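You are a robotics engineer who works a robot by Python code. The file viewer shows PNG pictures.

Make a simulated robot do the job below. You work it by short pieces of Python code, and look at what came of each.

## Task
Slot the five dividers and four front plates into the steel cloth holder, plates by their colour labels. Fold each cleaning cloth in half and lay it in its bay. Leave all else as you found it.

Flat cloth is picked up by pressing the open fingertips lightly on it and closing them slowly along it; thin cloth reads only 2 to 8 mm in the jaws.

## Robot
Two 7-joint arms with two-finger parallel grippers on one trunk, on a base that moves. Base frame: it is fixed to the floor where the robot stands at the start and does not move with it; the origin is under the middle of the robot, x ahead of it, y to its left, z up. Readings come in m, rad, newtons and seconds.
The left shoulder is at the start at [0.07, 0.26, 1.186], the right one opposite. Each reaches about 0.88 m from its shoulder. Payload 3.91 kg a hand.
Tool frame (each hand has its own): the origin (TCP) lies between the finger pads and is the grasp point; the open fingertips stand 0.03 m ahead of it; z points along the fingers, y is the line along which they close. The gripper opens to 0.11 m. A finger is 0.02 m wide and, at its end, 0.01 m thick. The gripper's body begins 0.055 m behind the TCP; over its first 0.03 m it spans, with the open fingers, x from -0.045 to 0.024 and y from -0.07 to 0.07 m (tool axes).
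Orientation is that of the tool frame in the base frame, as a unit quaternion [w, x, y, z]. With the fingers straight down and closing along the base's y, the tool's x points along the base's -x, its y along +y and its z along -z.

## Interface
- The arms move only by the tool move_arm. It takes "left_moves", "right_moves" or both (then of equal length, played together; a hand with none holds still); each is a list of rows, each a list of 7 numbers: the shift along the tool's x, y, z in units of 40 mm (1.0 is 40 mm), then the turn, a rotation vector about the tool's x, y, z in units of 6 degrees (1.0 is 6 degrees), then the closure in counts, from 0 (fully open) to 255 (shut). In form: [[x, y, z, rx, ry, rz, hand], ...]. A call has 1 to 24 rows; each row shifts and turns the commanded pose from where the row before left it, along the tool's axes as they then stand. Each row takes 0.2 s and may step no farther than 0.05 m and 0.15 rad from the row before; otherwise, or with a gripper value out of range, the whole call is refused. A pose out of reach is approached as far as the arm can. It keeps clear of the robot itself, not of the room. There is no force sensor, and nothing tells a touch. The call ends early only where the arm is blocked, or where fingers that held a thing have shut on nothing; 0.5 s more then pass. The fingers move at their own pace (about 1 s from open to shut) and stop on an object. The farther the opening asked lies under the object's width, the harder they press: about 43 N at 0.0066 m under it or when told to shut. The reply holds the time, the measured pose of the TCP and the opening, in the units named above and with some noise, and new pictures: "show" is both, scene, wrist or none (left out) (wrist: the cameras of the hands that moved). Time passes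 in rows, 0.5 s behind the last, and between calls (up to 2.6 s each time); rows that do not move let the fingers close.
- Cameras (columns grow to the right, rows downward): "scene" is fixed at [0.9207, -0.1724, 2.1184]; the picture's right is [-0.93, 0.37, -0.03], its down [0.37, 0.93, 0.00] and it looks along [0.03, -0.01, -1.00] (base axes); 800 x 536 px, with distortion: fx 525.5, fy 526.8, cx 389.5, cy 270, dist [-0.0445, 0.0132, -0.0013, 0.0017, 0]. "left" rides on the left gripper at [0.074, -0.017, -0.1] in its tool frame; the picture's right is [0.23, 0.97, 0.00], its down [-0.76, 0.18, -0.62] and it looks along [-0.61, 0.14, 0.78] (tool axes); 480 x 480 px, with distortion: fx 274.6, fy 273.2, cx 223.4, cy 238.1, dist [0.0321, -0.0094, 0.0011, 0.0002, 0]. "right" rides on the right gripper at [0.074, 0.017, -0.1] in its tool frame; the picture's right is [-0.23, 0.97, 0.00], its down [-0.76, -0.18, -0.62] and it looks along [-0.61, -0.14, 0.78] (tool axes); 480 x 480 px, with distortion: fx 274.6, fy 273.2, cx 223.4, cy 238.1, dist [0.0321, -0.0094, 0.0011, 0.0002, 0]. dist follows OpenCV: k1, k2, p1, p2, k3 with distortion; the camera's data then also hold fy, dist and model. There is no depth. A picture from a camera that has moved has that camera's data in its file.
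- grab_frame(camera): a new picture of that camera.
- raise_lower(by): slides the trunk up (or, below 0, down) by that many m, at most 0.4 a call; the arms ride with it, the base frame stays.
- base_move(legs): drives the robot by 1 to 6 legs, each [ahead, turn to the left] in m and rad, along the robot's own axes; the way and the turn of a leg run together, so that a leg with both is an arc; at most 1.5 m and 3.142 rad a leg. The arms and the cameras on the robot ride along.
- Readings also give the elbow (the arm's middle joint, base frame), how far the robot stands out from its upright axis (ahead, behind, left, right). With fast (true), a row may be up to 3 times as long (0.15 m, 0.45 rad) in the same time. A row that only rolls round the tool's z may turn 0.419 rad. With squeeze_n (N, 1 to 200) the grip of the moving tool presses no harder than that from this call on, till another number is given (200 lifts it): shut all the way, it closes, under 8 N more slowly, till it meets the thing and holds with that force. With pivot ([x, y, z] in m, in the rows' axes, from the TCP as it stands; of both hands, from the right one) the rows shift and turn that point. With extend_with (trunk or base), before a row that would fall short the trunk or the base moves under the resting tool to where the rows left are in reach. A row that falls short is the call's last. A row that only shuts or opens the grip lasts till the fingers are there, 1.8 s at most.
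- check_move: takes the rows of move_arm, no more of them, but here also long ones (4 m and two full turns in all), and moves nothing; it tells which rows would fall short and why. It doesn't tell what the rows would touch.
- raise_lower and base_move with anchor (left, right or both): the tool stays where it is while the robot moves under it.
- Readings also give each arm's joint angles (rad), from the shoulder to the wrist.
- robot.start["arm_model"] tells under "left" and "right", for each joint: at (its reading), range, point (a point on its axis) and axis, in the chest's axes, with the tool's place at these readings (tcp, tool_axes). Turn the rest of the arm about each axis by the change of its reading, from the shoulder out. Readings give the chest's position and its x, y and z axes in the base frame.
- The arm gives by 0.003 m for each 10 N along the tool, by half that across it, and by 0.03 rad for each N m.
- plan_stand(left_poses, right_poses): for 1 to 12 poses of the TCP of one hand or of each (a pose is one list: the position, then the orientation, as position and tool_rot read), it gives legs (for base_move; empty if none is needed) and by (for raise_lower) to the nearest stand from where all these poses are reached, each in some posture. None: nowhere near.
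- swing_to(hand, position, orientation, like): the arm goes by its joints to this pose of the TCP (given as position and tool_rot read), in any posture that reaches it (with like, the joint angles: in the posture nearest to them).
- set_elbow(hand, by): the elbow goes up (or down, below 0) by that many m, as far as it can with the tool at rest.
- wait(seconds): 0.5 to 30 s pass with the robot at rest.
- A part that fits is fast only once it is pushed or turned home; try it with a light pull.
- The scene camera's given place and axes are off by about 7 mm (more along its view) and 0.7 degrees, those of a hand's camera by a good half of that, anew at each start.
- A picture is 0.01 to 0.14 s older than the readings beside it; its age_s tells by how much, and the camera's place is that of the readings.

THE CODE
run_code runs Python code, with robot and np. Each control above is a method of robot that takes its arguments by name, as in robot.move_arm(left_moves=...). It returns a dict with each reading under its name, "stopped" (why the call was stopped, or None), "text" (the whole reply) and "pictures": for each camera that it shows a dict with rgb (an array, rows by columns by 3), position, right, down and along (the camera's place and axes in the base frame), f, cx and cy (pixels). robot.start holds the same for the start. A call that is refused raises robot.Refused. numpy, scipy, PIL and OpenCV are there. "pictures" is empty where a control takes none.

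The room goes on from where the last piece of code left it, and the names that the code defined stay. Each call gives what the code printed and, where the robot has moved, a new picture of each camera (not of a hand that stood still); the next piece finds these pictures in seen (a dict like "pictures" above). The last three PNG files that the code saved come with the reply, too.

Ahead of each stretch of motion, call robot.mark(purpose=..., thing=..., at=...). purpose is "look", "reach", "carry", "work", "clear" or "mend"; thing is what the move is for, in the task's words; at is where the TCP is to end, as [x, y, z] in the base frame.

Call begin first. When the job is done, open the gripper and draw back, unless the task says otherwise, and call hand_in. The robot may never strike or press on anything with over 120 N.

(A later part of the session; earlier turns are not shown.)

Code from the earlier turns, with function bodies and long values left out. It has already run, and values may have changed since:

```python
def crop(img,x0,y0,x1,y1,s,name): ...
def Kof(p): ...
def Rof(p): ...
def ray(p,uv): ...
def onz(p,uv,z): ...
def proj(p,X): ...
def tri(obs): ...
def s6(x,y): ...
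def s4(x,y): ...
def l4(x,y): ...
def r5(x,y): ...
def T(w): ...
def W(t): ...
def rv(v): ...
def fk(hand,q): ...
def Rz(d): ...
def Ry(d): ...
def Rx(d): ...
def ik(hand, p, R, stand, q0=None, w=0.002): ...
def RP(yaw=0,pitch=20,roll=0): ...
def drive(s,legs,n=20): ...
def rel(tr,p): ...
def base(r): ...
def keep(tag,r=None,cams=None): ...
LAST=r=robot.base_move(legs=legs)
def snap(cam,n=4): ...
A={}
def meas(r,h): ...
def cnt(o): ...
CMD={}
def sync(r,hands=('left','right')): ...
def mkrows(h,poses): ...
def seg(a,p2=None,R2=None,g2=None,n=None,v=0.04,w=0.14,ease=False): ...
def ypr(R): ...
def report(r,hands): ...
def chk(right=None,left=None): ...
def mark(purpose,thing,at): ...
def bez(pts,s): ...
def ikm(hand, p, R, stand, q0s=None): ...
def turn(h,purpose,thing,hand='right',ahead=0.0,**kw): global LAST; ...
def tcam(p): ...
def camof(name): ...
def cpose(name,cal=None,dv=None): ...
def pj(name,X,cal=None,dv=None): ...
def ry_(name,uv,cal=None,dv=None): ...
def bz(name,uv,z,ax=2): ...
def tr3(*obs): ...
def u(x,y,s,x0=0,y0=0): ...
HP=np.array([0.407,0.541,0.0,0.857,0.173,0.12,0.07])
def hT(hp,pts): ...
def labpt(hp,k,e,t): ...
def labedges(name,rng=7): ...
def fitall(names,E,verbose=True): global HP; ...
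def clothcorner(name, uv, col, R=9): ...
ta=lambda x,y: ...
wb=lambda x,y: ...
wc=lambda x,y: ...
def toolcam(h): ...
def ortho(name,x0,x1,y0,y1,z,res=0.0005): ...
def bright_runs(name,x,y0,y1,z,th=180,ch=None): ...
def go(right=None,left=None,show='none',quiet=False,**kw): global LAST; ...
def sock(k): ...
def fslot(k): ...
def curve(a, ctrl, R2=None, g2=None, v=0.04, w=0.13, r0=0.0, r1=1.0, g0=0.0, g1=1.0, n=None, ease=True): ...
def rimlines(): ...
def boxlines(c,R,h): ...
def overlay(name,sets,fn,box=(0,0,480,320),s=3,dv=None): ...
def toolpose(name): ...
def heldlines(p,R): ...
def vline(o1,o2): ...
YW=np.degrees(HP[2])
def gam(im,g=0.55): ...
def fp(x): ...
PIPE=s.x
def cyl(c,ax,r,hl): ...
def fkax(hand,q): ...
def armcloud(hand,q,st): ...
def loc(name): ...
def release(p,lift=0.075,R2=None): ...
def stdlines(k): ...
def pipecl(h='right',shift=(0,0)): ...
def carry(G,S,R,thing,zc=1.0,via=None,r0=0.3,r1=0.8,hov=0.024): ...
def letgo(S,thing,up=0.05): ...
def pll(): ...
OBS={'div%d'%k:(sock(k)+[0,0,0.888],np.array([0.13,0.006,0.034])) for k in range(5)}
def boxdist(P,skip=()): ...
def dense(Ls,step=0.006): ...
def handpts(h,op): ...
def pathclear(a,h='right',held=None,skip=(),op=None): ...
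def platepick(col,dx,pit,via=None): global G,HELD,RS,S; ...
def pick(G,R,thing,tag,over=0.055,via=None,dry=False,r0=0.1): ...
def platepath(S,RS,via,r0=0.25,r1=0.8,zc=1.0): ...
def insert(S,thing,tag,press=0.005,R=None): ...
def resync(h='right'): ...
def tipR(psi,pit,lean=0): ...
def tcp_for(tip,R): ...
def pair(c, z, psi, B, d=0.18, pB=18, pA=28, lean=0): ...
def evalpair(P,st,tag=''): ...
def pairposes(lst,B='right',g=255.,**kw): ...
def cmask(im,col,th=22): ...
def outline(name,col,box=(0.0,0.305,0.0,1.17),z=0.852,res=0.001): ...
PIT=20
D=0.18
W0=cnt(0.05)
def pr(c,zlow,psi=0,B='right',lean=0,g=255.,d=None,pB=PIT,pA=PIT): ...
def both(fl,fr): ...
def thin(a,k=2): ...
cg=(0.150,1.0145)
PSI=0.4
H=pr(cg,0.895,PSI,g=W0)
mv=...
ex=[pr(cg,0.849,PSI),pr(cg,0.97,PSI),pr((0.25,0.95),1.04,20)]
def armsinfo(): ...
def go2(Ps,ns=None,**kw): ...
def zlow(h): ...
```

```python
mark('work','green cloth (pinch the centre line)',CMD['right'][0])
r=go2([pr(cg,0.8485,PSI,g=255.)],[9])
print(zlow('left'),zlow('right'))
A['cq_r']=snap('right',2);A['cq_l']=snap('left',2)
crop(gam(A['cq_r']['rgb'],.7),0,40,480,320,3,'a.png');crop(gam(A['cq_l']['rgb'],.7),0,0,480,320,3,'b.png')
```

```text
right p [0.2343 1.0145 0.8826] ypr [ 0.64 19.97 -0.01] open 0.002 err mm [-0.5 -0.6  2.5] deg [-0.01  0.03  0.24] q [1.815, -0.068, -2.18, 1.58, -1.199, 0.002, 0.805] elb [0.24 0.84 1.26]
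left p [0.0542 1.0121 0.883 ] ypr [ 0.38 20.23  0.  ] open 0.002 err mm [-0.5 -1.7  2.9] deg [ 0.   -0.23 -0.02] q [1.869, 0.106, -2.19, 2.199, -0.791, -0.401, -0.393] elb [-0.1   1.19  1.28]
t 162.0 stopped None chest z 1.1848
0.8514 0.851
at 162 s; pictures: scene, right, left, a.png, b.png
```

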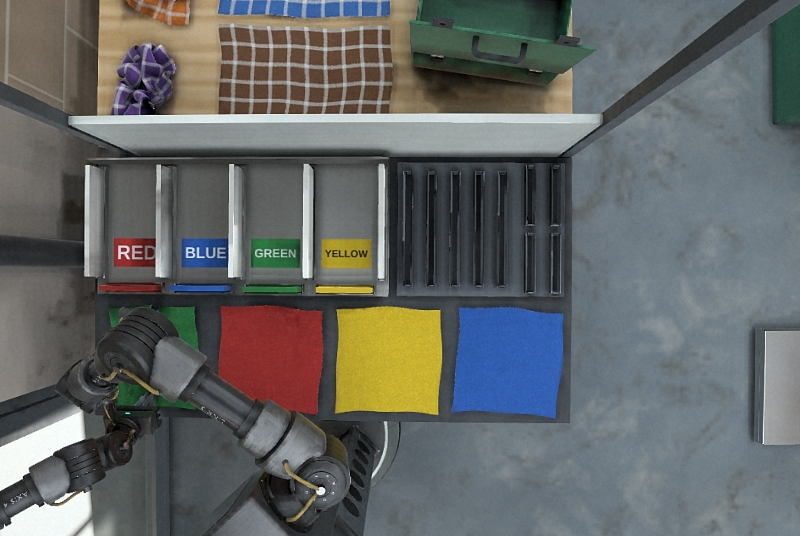

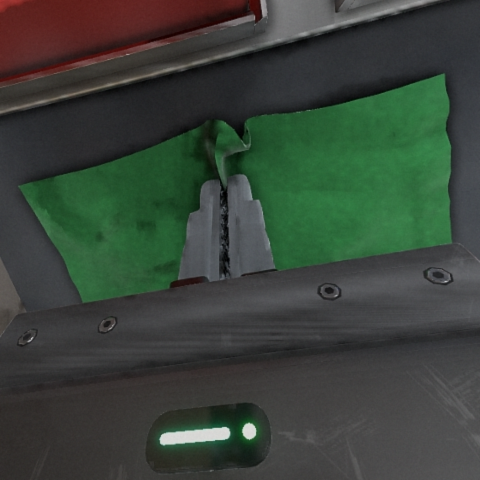

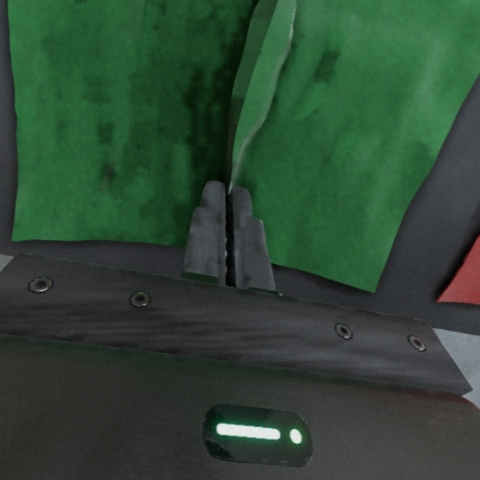

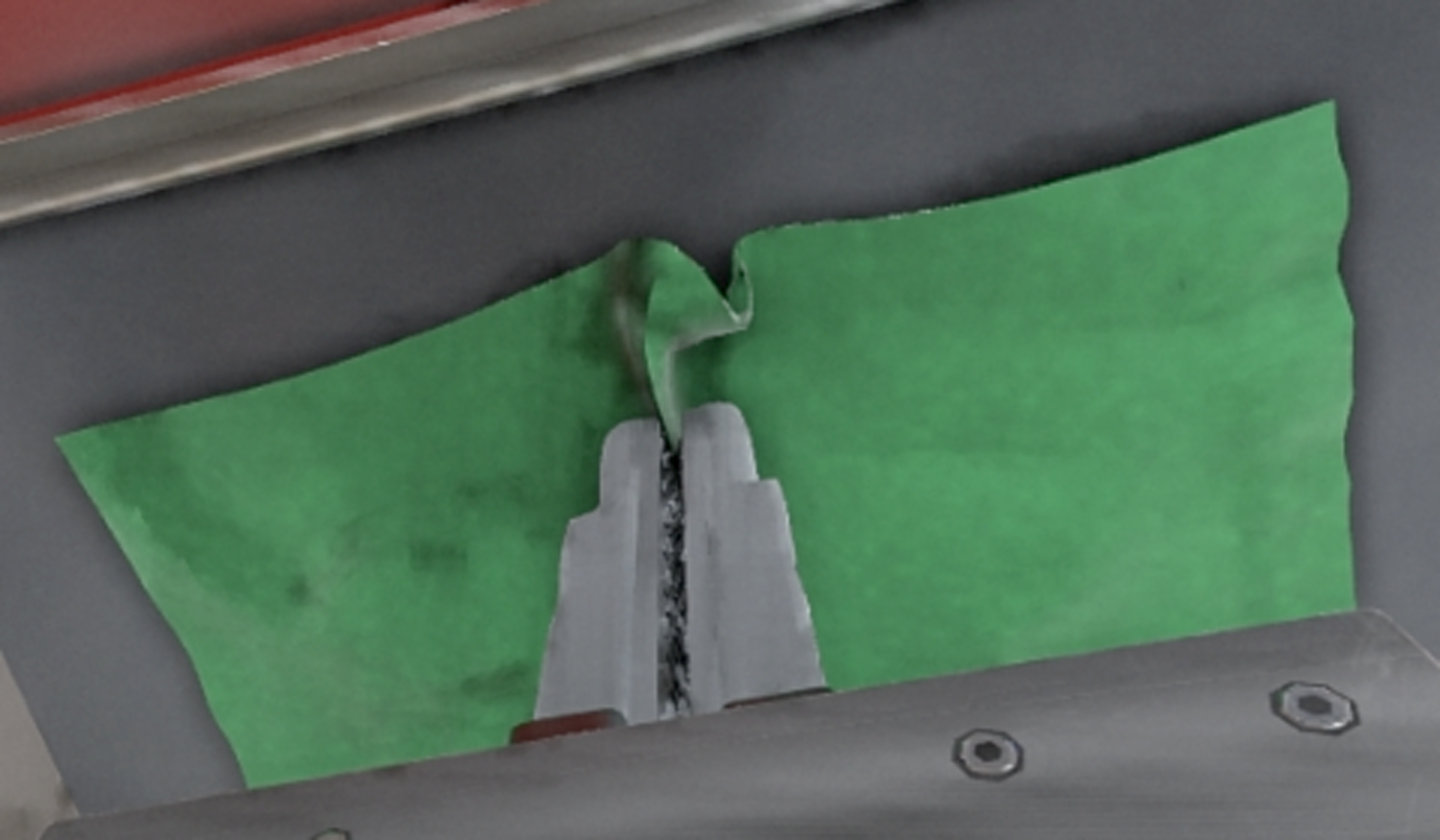

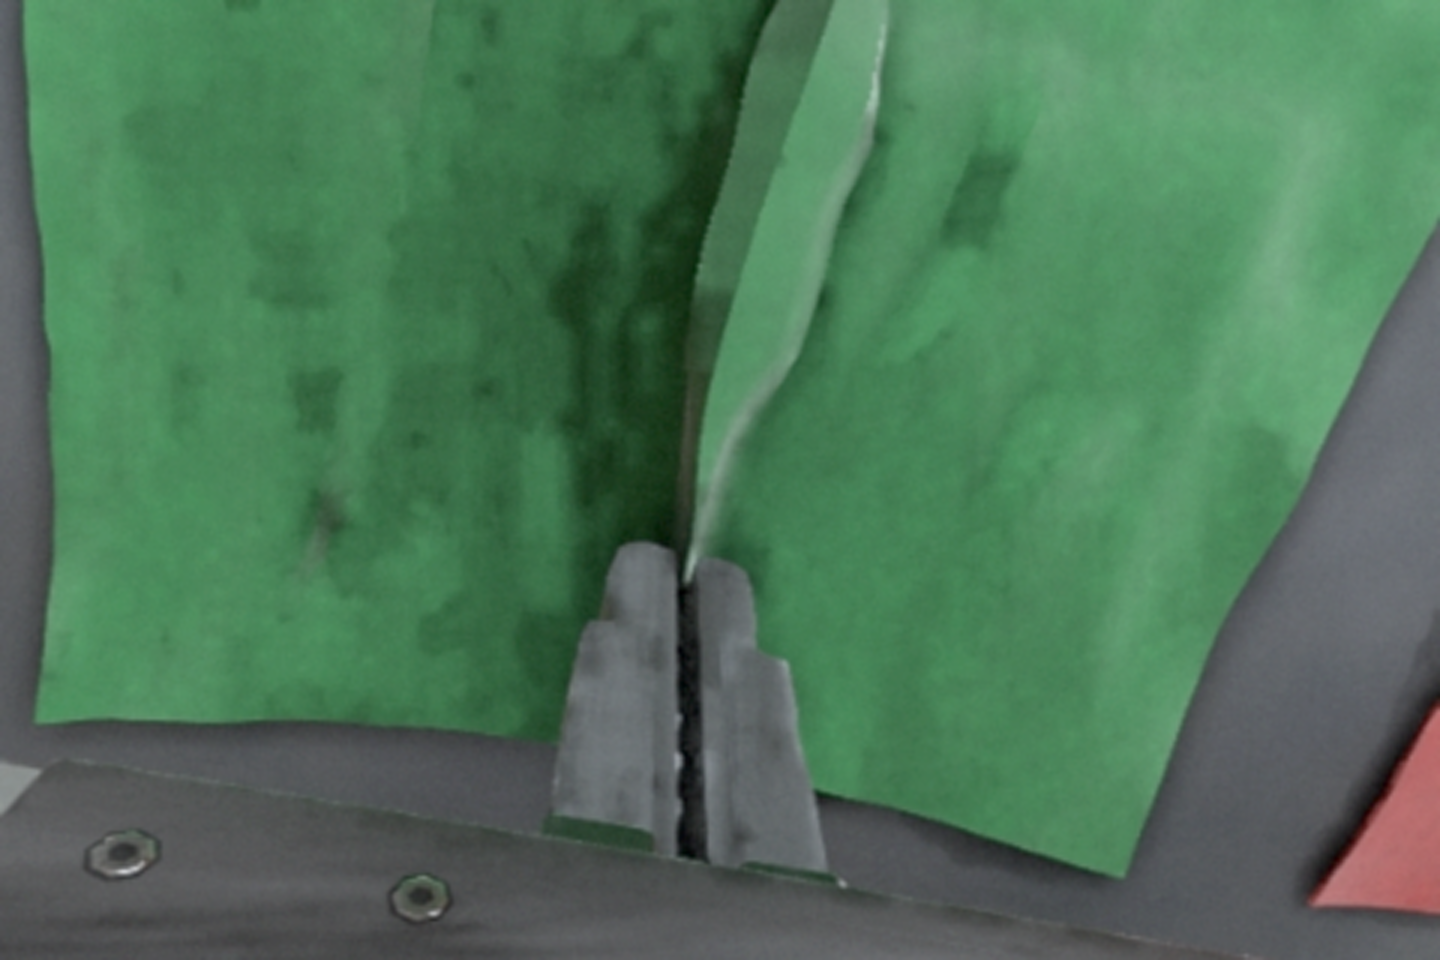

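```python
c1=bz('cq_r',[u(56,437,3,0,40),u(1334,100,3,0,40)],0.852);c2=bz('cq_l',[u(36,722,3),u(1126,876,3)],0.852)
print(c1,c2,c1[:,1]-1.0145,c2[:,1]-1.0125)
mark('work','green cloth (lift it into a fold)',pr(cg,0.985,PSI)['right'][0])
r=go2([pr(cg,0.86,PSI),pr(cg,0.97,PSI),pr(cg,0.985,PSI)],[2,6,2])
A['cl_r']=snap('right',2);A['cl_l']=snap('left',2);A['cl_s']=snap('scene',2)
crop(gam(A['cl_r']['rgb'],.7),0,0,480,320,3,'a.png');crop(gam(A['cl_l']['rgb'],.7),0,0,480,320,3,'b.png')
```

```text
[[0.2708 1.1287 0.852 ]
 [0.2796 0.9083 0.852 ]] [[0.0176 1.1197 0.852 ]
 [0.0276 0.9002 0.852 ]] [ 0.1142 -0.1062] [ 0.1072 -0.1123]
right p [0.2356 1.0145 1.0173] ypr [ 0.73 19.8  -0.05] open 0.002 err mm [ 0.8 -0.6  0.7] deg [-0.06  0.2   0.33] q [2.108, -0.038, -2.122, 1.649, -1.234, 0.258, 0.777] elb [0.22 0.81 1.36]
left p [0.055  1.0129 1.0169] ypr [ 0.55 20.14  0.04] open 0.002 err mm [ 0.3 -1.   0.3] deg [ 0.04 -0.14  0.15] q [2.189, 0.185, -2.021, 2.274, -0.843, -0.066, -0.288] elb [-0.15  1.17  1.39]
t 164.5 stopped None chest z 1.1853
at 166 s; pictures: scene, right, left, a.png, b.png
```

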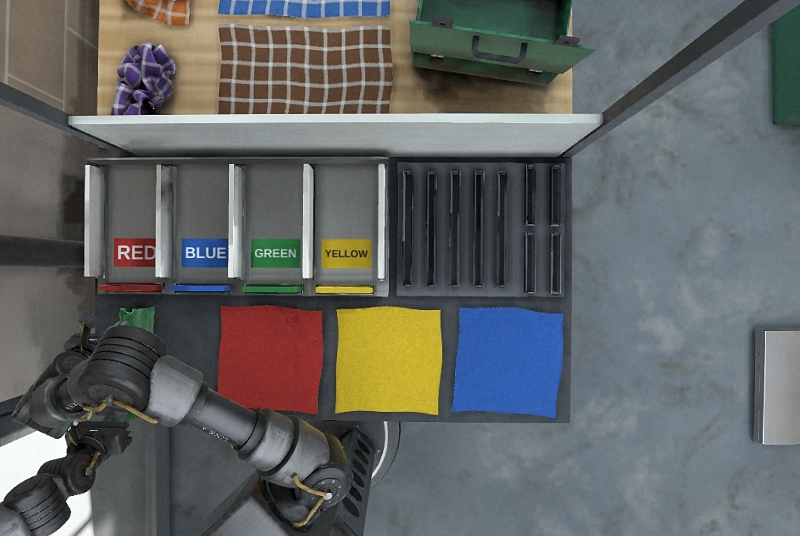

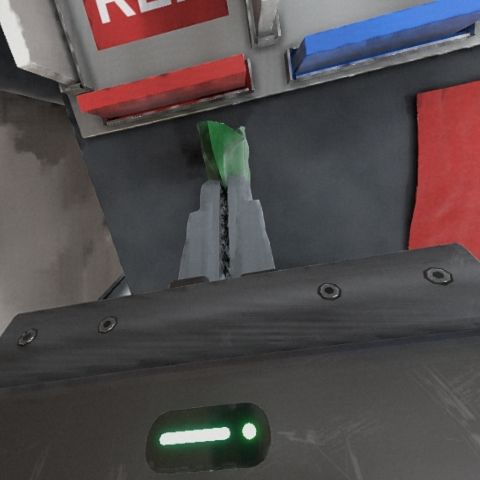

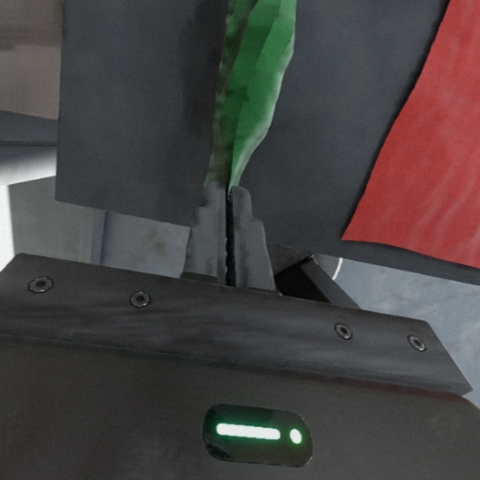

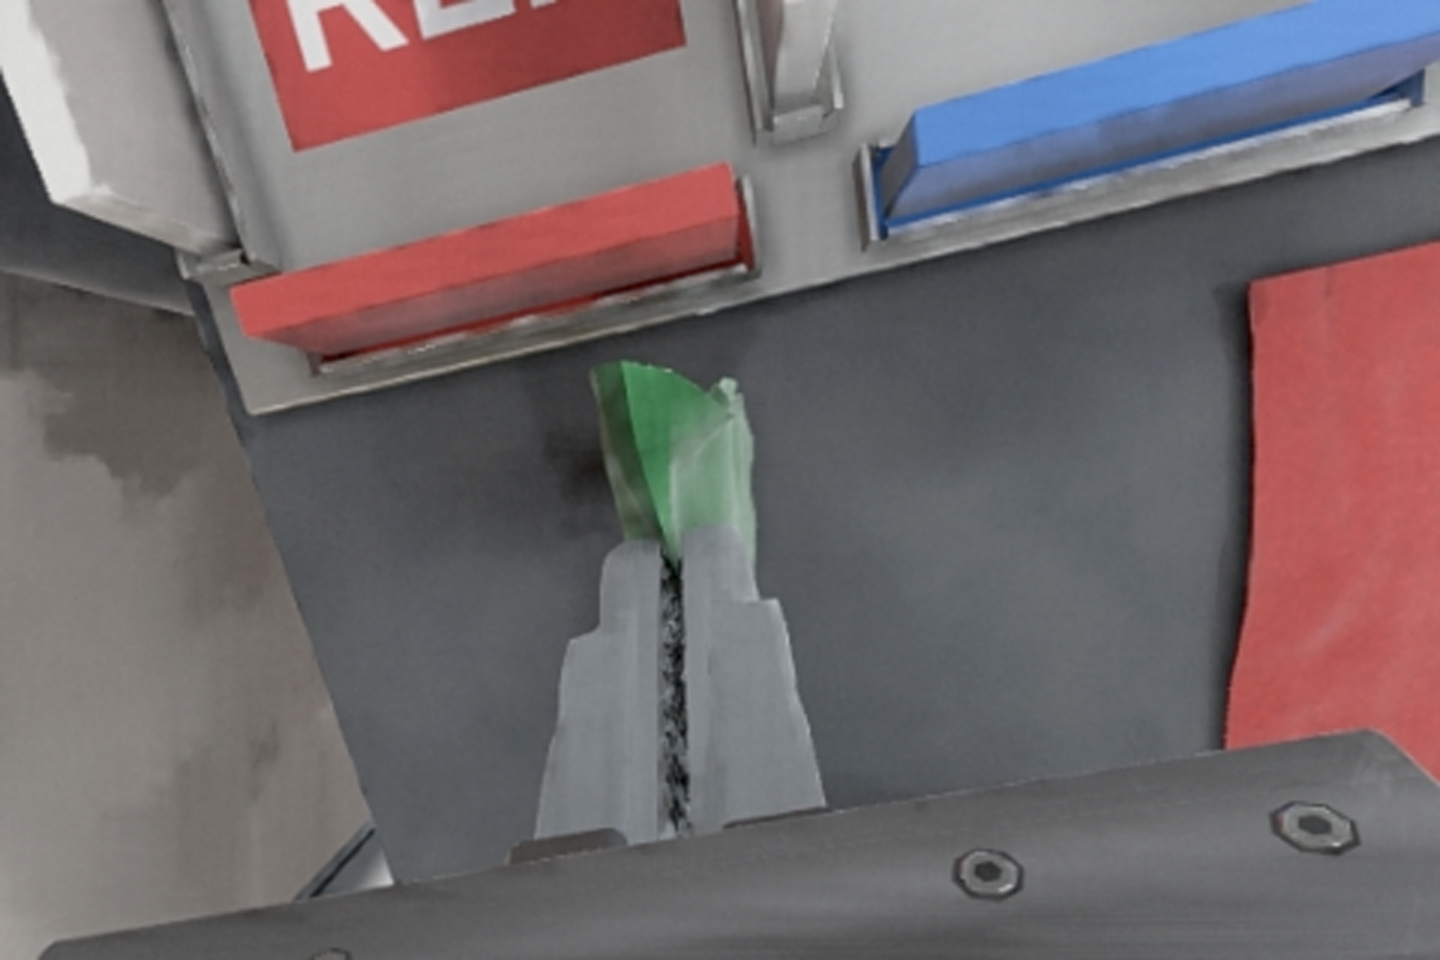

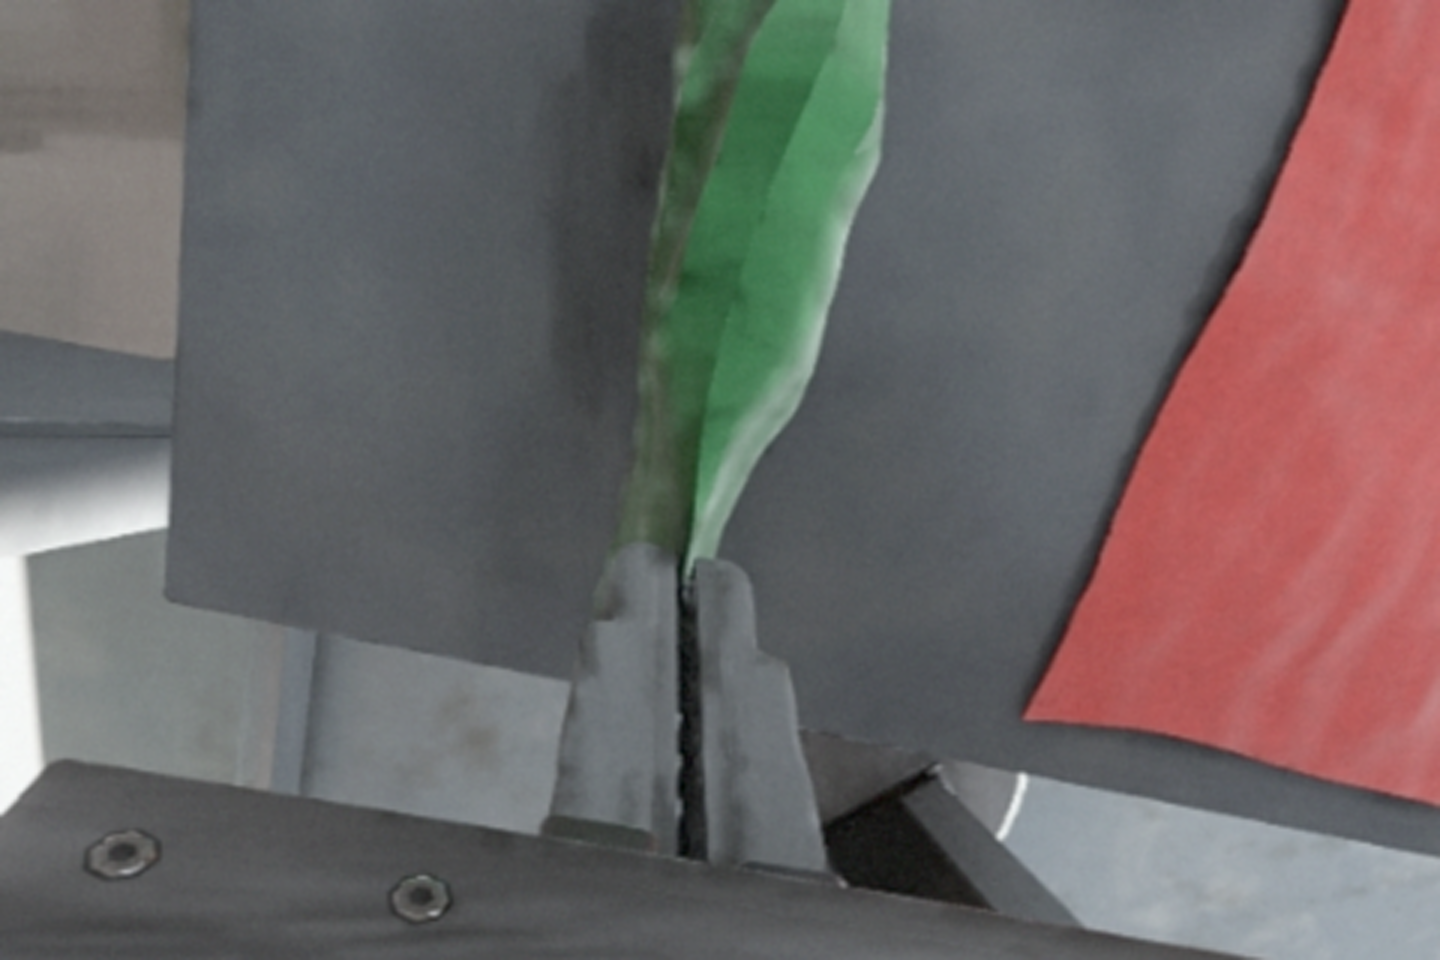

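```python
print('finger outline',bz('tool_r',[u(752,465,3,0,40),u(778,482,3,0,40),u(795,570,3,0,40),u(822,685,3,0,40),u(568,522,3,0,40),u(540,708,3,0,40)],0.011,0))
OBS['board']=(np.array([0.658,0.58,1.0]),np.array([0.015,0.6,0.15]))
P1=pr((0.16,1.055),1.05,20)
mark('carry','green cloth',P1['right'][0])
chk(**{h:[P1[h]] for h in P1})
r=go2([P1],[5]);armsinfo()
r=turn(5,'carry','green cloth',ahead=0.09)
A['cm_r']=snap('right',2);A['cm_l']=snap('left',2);A['cm_s']=snap('scene',2)
```

```text
finger outline [[ 0.011   0.0128  0.0054]
 [ 0.011   0.0159 -0.0007]
 [ 0.011   0.0157 -0.0214]
 [ 0.011   0.016  -0.0411]
 [ 0.011  -0.0144 -0.0005]
 [ 0.011  -0.0139 -0.0378]]
every row is in reach
right p [0.2407 1.0836 1.082 ] ypr [19.98 20.12  0.23] open 0.002 err mm [ 1.1 -0.4  0.4] deg [ 0.26 -0.03 -0.02] q [2.189, -0.117, -2.145, 1.386, -1.166, 0.384, 0.304] elb [0.19 0.82 1.39]
left p [0.0713 1.0206 1.0818] ypr [19.73 20.13 -0.22] open 0.002 err mm [ 0.8 -1.8  0.2] deg [-0.16 -0.19 -0.27] q [2.346, 0.143, -1.965, 2.183, -0.923, 0.131, 0.047] elb [-0.17  1.14  1.44]
t 168.3 stopped None chest z 1.1853
left maxY [-0.16  1.22  1.44] maxX [0.14 1.04 1.2 ] pipe 0.285
right maxY [0.22 1.14 1.14] maxX [0.32 1.07 1.2 ] pipe 0.121
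base [-0.1357  0.7234  4.7744  1.1853] None []
left p [0.2993 0.7981 1.0817] ypr [-19.44  19.99   0.03] open 0.002 err mm [0. 0. 0.] deg [0. 0. 0.] q [2.346, 0.143, -1.963, 2.182, -0.925, 0.133, 0.051] elb [0.19 1.04 1.44]
right p [0.4698 0.7384 1.0818] ypr [-19.4   20.09   0.24] open 0.002 err mm [0. 0. 0.] deg [0. 0. 0.] q [2.189, -0.115, -2.143, 1.388, -1.166, 0.384, 0.302] elb [0.26 0.57 1.39]
t 171.1 stopped None chest z 1.1853
at 173 s; pictures: scene, right, left
```

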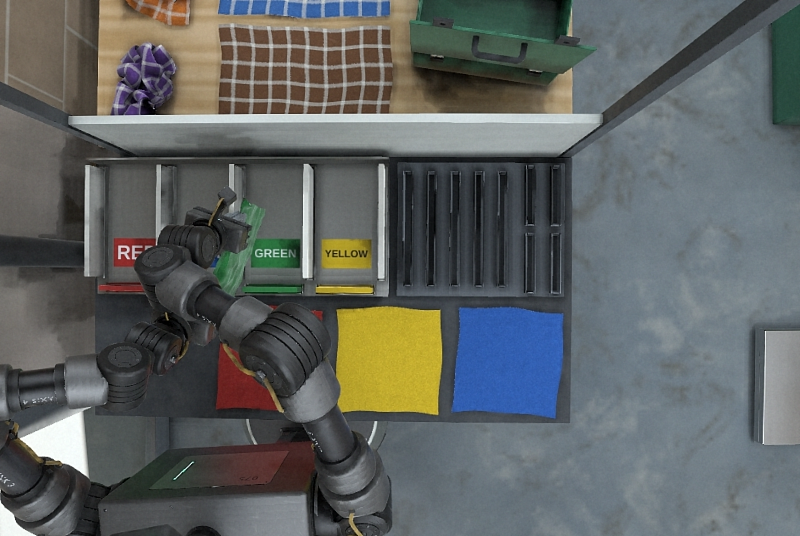

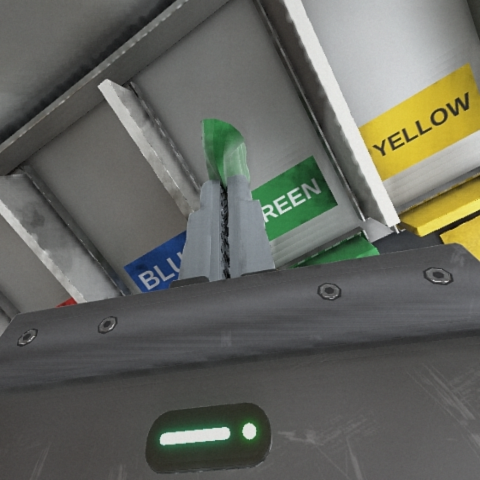

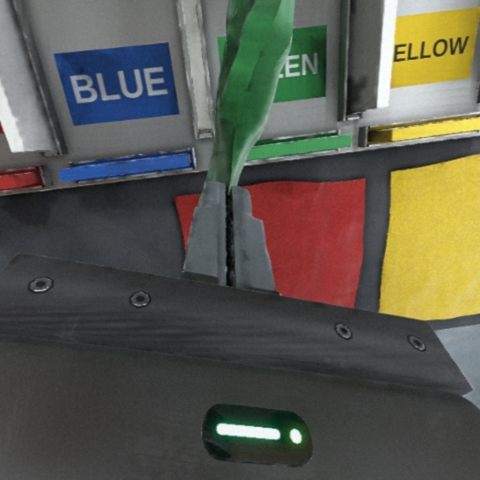

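```python
from scipy.interpolate import PchipInterpolator
FLOOR=0.853;XC=0.480
def baypose(k,dirn,s,h,lean,B='right',g=255.,psi=0,dx=0):
    # dirn=-1: the hands travel to -Y; s is measured from the trailing divider's inner face
    yh=HP[4]*(k-dirn*0.5)+dirn*(0.006+s);c=hT(HP,[XC+dx-HP[0],yh,0])[0]
    return pr(c,FLOOR+h,YW+psi,B,lean=-dirn*lean,g=g)
WP=np.array([[-0.045,0.185,18],[-0.047,0.15,18],[-0.035,0.118,18],[-0.005,0.095,17],[0.025,0.079,14],[0.05,0.048,10],[0.075,0.022,6],[0.10,0.010,3],[0.1235,0.007,2]])
def laypath(k,dirn,B='right',wp=WP,step=0.016):
    t=np.r_[0,np.cumsum(np.linalg.norm(np.diff(wp[:,:2],axis=0),axis=1))];f=PchipInterpolator(t,wp);n=int(np.ceil(t[-1]/step))
    Ps=[baypose(k,dirn,*f(x),B=B) for x in np.linspace(0,t[-1],n+1)]
    return Ps
def tolists(Ps): return {h:[P[h] for P in Ps] for h in('left','right')}
def ridge(B='right'):
    Ah='left' if B=='right' else 'right'
    tb=CMD[B][0]+CMD[B][1][:,2]*0.03;ta_=CMD[Ah][0]+CMD[Ah][1][:,2]*0.03;d=tb-ta_;psi=np.degrees(np.arctan2(d[1],d[0]))
    return (tb+ta_)/2-0.005*Rz(psi)[:,0]-[0,0,0.0034],psi,np.linalg.norm(d)
def ridgemove(c1,z1,psi1,lean1=0,B='right',n=None,lean0=0,via=None):
    c0,psi0,d=ridge(B);e=np.r_[c1[:2],z1];psi1=psi0+(psi1-psi0+180)%360-180
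    n=n or max(3,int(np.ceil(max(np.linalg.norm(e-c0)/0.028,abs(psi1-psi0)/5))));out=[]
    for i in range(1,n+1):
        t=i/n;t=0.4*t+0.6*t*t*(3-2*t);c=bez([c0]+(via or [])+[e],t)
        out.append(pr(c,c[2],psi0+(psi1-psi0)*t,B,lean=lean0+(lean1-lean0)*t))
    return out
def baystart(k,dirn,wp=WP):
    yh=HP[4]*(k-dirn*0.5)+dirn*(0.006+wp[0,0]);return hT(HP,[XC-HP[0],yh,0])[0],FLOOR+wp[0,1],YW,-dirn*wp[0,2]
print(ridge())
lead=ridgemove(*baystart(1,-1));lay=laypath(1,-1)
mv=tolists(lead+lay[1:]);print(len(lead),len(lay))
for h in mv: print(h,pathclear(mv[h],h,op=0.003),pathclear([[mv[h][-1][0],mv[h][-1][1],0]]*1,h,op=0.02) if 0 else boxdist(mv[h][-1][0]+handpts(h,0.02)@mv[h][-1][1].T))
chk(**{h:thin(v) for h,v in mv.items()})
```

```text
(array([0.3895, 0.7665, 1.0502]), np.float64(-19.248517326860853), np.float64(0.18072172311841098))
5 18
left (0.0145, 'div1', [0.384, 0.683, 0.893]) (0.0083, 'div1')
right (0.0115, 'div1', [0.564, 0.668, 0.892]) (0.009, 'div1')
every row is in reach
at 174 s; pictures: scene
```

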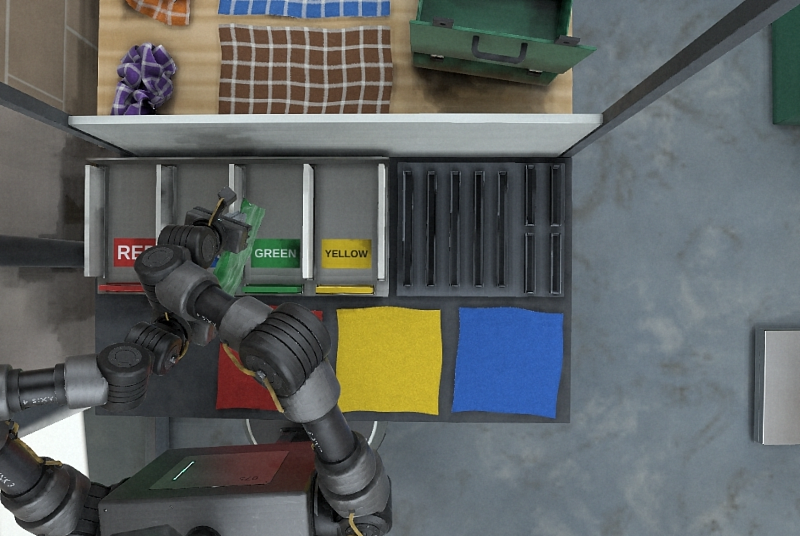

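```python
mark('carry','green cloth',mv['right'][-1][0])
k0=len(lead)+9
r=go(**{h:v[:k0] for h,v in mv.items()})
A['cn_r']=snap('right',2);A['cn_l']=snap('left',2)
crop(gam(A['cn_r']['rgb'],.8),0,0,480,320,3,'a.png');crop(gam(A['cn_l']['rgb'],.8),0,0,480,320,3,'b.png')
```

```text
right p [0.5637 0.7603 0.9628] ypr [ 0.08 19.9  13.9 ] open 0.002 err mm [-0.2  0.5  0.6] deg [-0.    0.1  -0.12] q [1.866, -0.016, -2.211, 1.138, -0.756, 0.239, -0.133] elb [0.32 0.53 1.28]
left p [0.3836 0.7603 0.9627] ypr [ 0.08 19.9  13.9 ] open 0.002 err mm [-0.3  1.2  0.5] deg [-0.    0.1  -0.12] q [2.051, -0.265, -2.145, 1.658, -1.152, 0.117, 0.161] elb [0.25 0.89 1.34]
t 178.0 stopped None chest z 1.1853
at 178 s; pictures: scene, right, left, a.png, b.png
```

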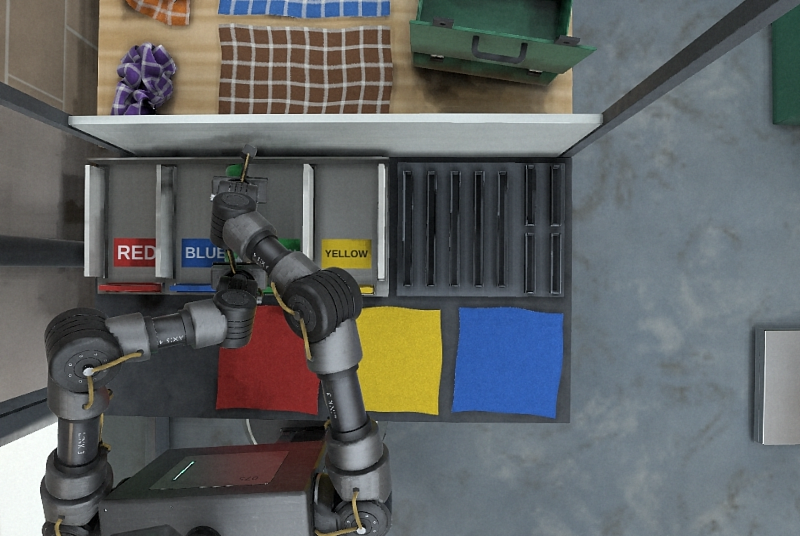

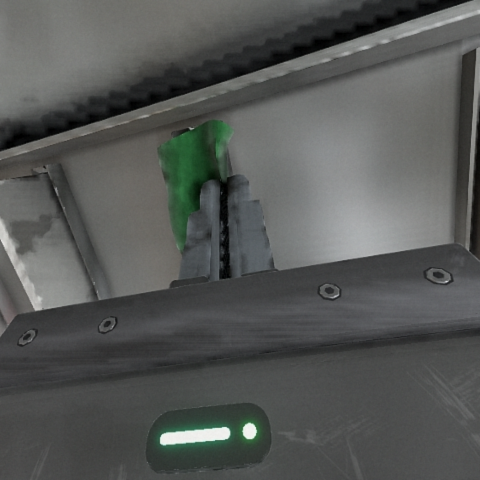

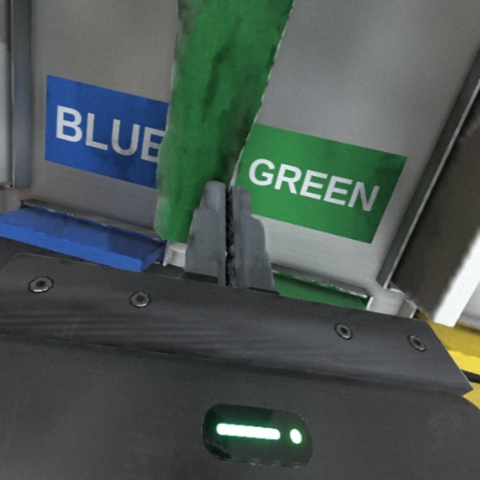

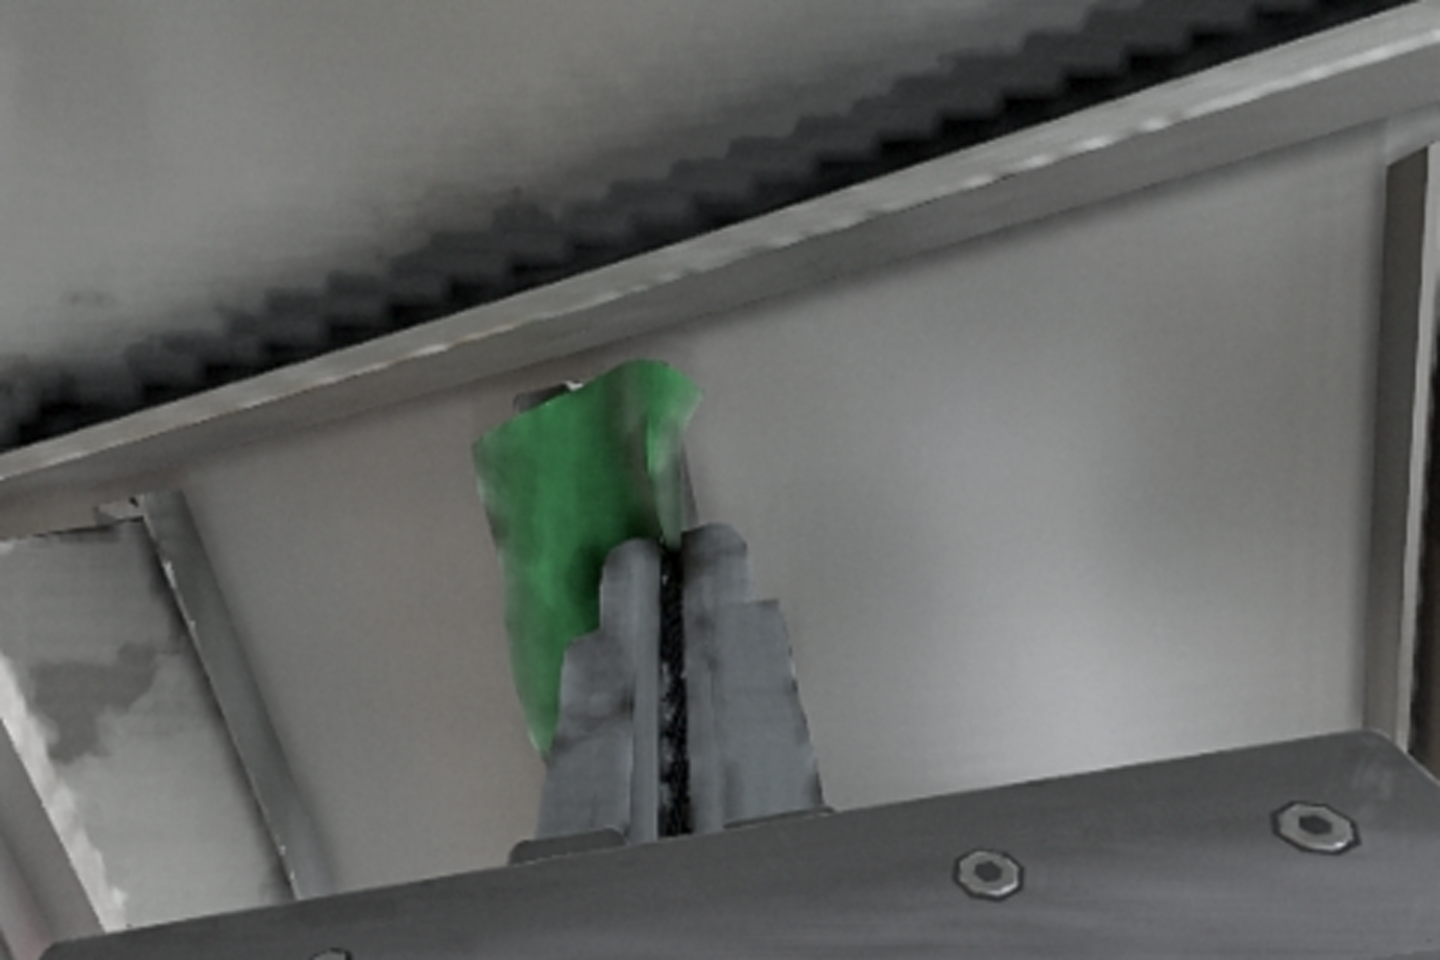

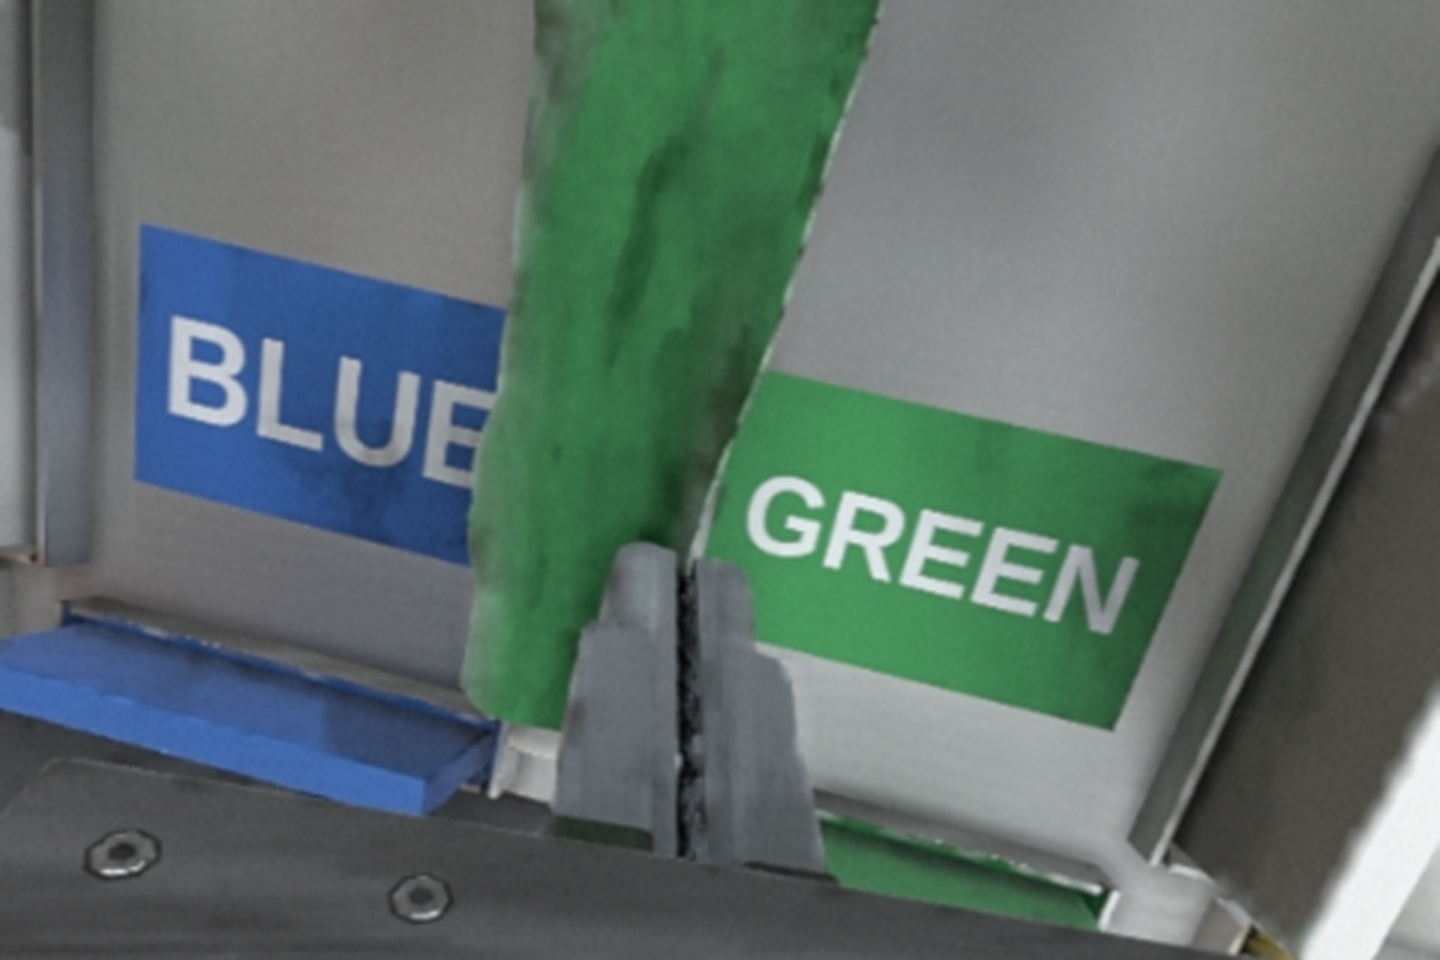

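```python
r=go(**{h:v[k0:] for h,v in mv.items()})
A['co_r']=snap('right',2);A['co_l']=snap('left',2)
crop(gam(A['co_r']['rgb'],.8),0,0,480,320,3,'a.png');crop(gam(A['co_l']['rgb'],.8),0,0,480,320,3,'b.png')
```

```text
right p [0.5631 0.6684 0.8922] ypr [ 0.16 20.02  2.01] open 0.002 err mm [-1.1  0.5  0.6] deg [ 0.01 -0.02 -0.07] q [1.749, 0.082, -2.201, 1.176, -0.906, 0.072, -0.307] elb [0.33 0.5  1.24]
left p [0.3839 0.6675 0.8929] ypr [ 0.16 20.02  2.01] open 0.002 err mm [-0.4  0.4  1.3] deg [ 0.01 -0.02 -0.07] q [1.761, -0.328, -2.004, 1.424, -1.178, -0.094, 0.106] elb [0.27 0.87 1.24]
t 180.1 stopped None chest z 1.1864
at 180 s; pictures: scene, right, left, a.png, b.png
```

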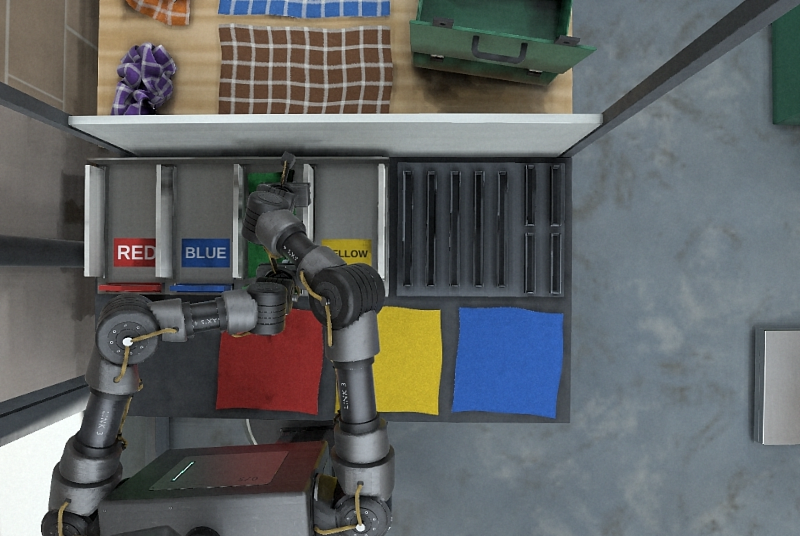

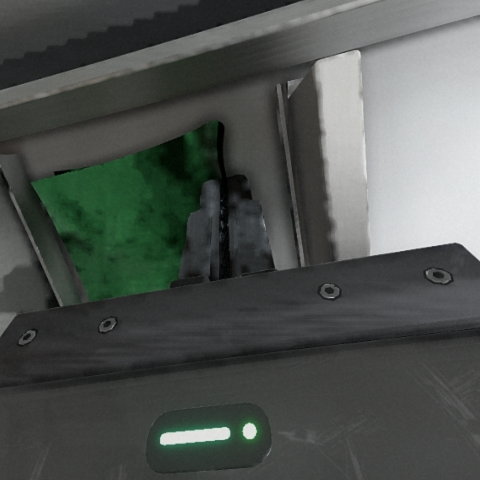

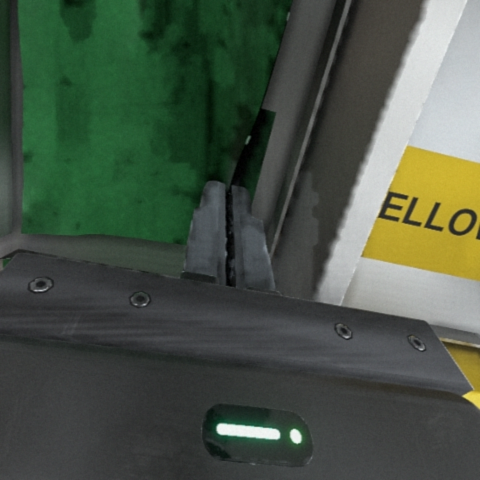

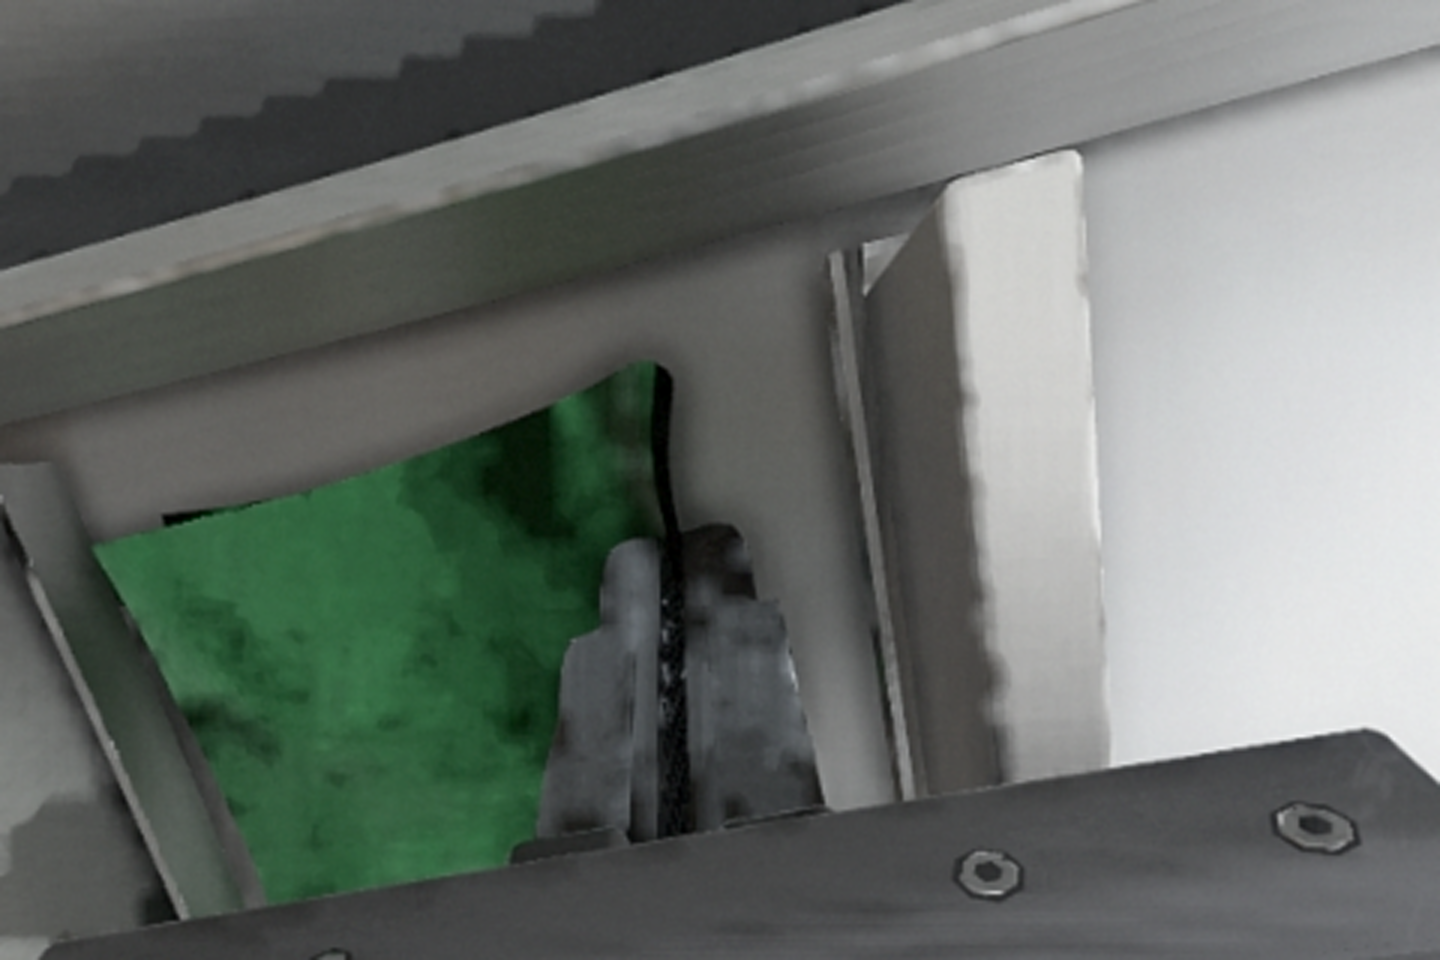

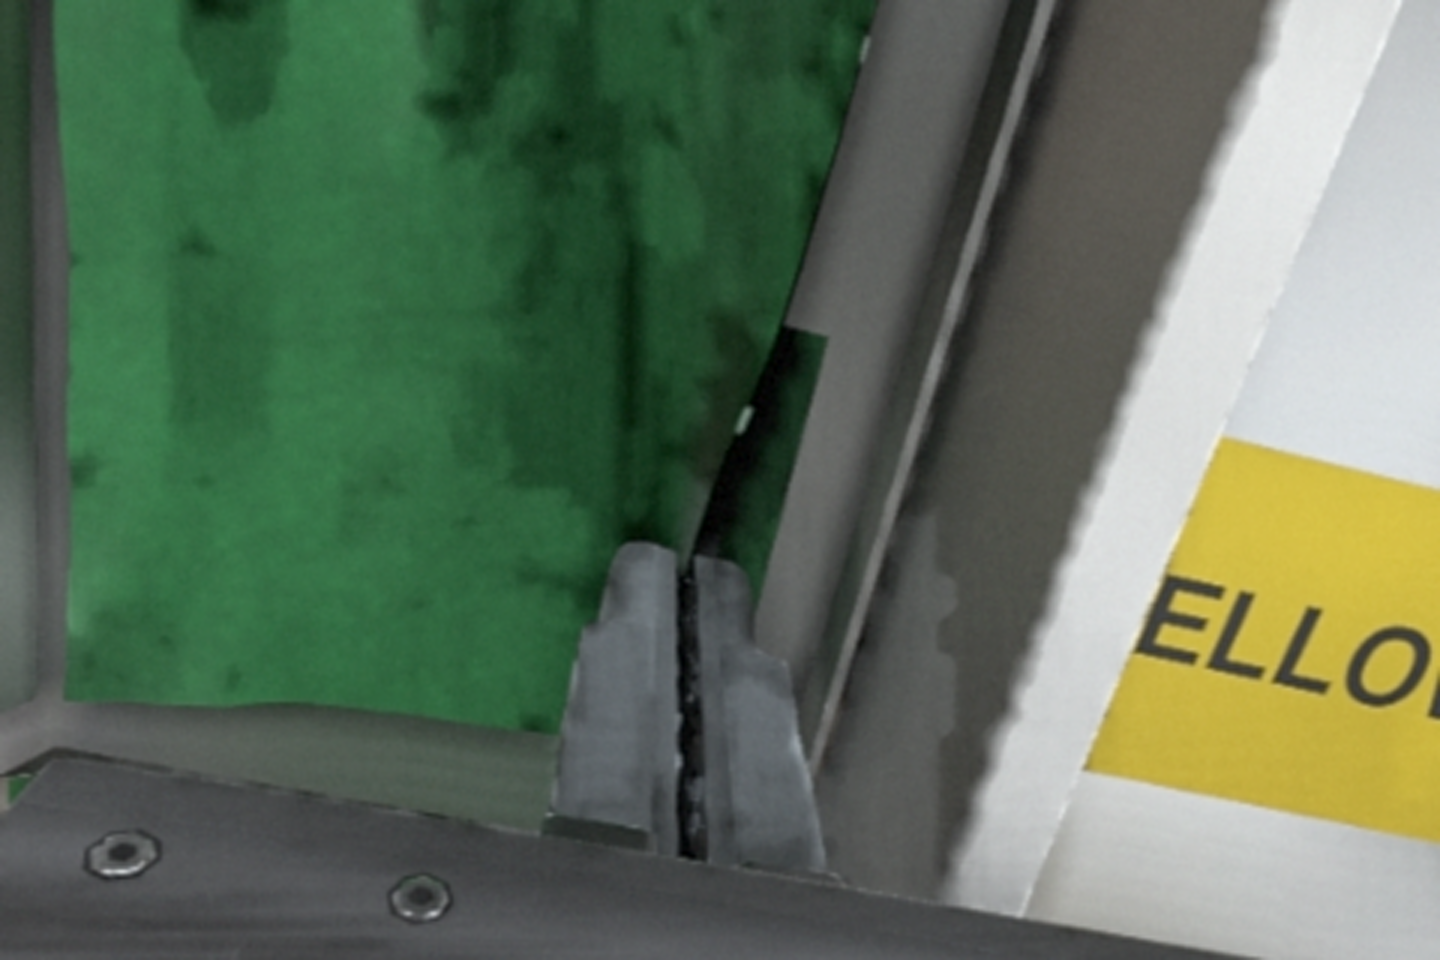

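```python
print('top back corner',bz('co_r',u(93,547,3),0.857),'lower back corner',bz('co_r',u(163,514,3),0.855),'front corner',bz('co_l',u(63,699,3),0.857))
print('fold back',bz('co_r',u(660,365,3),0.87),'bay faces',sock(2)[1]-0.006,sock(1)[1]+0.006)
```

```text
top back corner [[0.6014 0.7829 0.857 ]] lower back corner [[0.6046 0.7676 0.855 ]] front corner [[0.3493 0.7775 0.857 ]]
fold back [[0.609  0.6654 0.87  ]] bay faces 0.792036909069581 0.6317284286155921
at 180 s; pictures: none, as the robot has not moved
```

```python
def letgo2(thing,B='right',up=0.10):
    mv={}
    for h in('left','right'):
        p,R,g=CMD[h];a=[[p.copy(),R,cnt(0.018)]];a+=seg(a[-1],p+[0,0,0.02],n=2);a+=seg(a[-1],p+[0,0,up],n=3);mv[h]=a
    mark('clear',thing,mv[B][-1][0]);return go(**mv)
r=letgo2('green cloth')
A['cr_r']=snap('right',2);A['cr_l']=snap('left',2)
crop(gam(A['cr_r']['rgb'],.7),0,0,480,320,3,'a.png');crop(gam(A['cr_l']['rgb'],.7),0,0,480,320,3,'b.png')
```

```text
right p [0.5637 0.6677 0.9931] ypr [ 0.16 20.02  2.01] open 0.018 err mm [-0.6 -0.1  1.5] deg [ 0.01 -0.02 -0.07] q [1.918, 0.099, -2.138, 1.213, -1.028, 0.188, -0.318] elb [0.32 0.49 1.3 ]
left p [0.3837 0.6672 0.9922] ypr [ 0.16 20.02  2.01] open 0.018 err mm [-0.6  0.1  0.6] deg [ 0.01 -0.02 -0.07] q [1.967, -0.295, -1.897, 1.477, -1.243, 0.075, 0.117] elb [0.25 0.88 1.31]
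t 182.4 stopped None chest z 1.1861
at 182 s; pictures: scene, right, left, a.png, b.png
```

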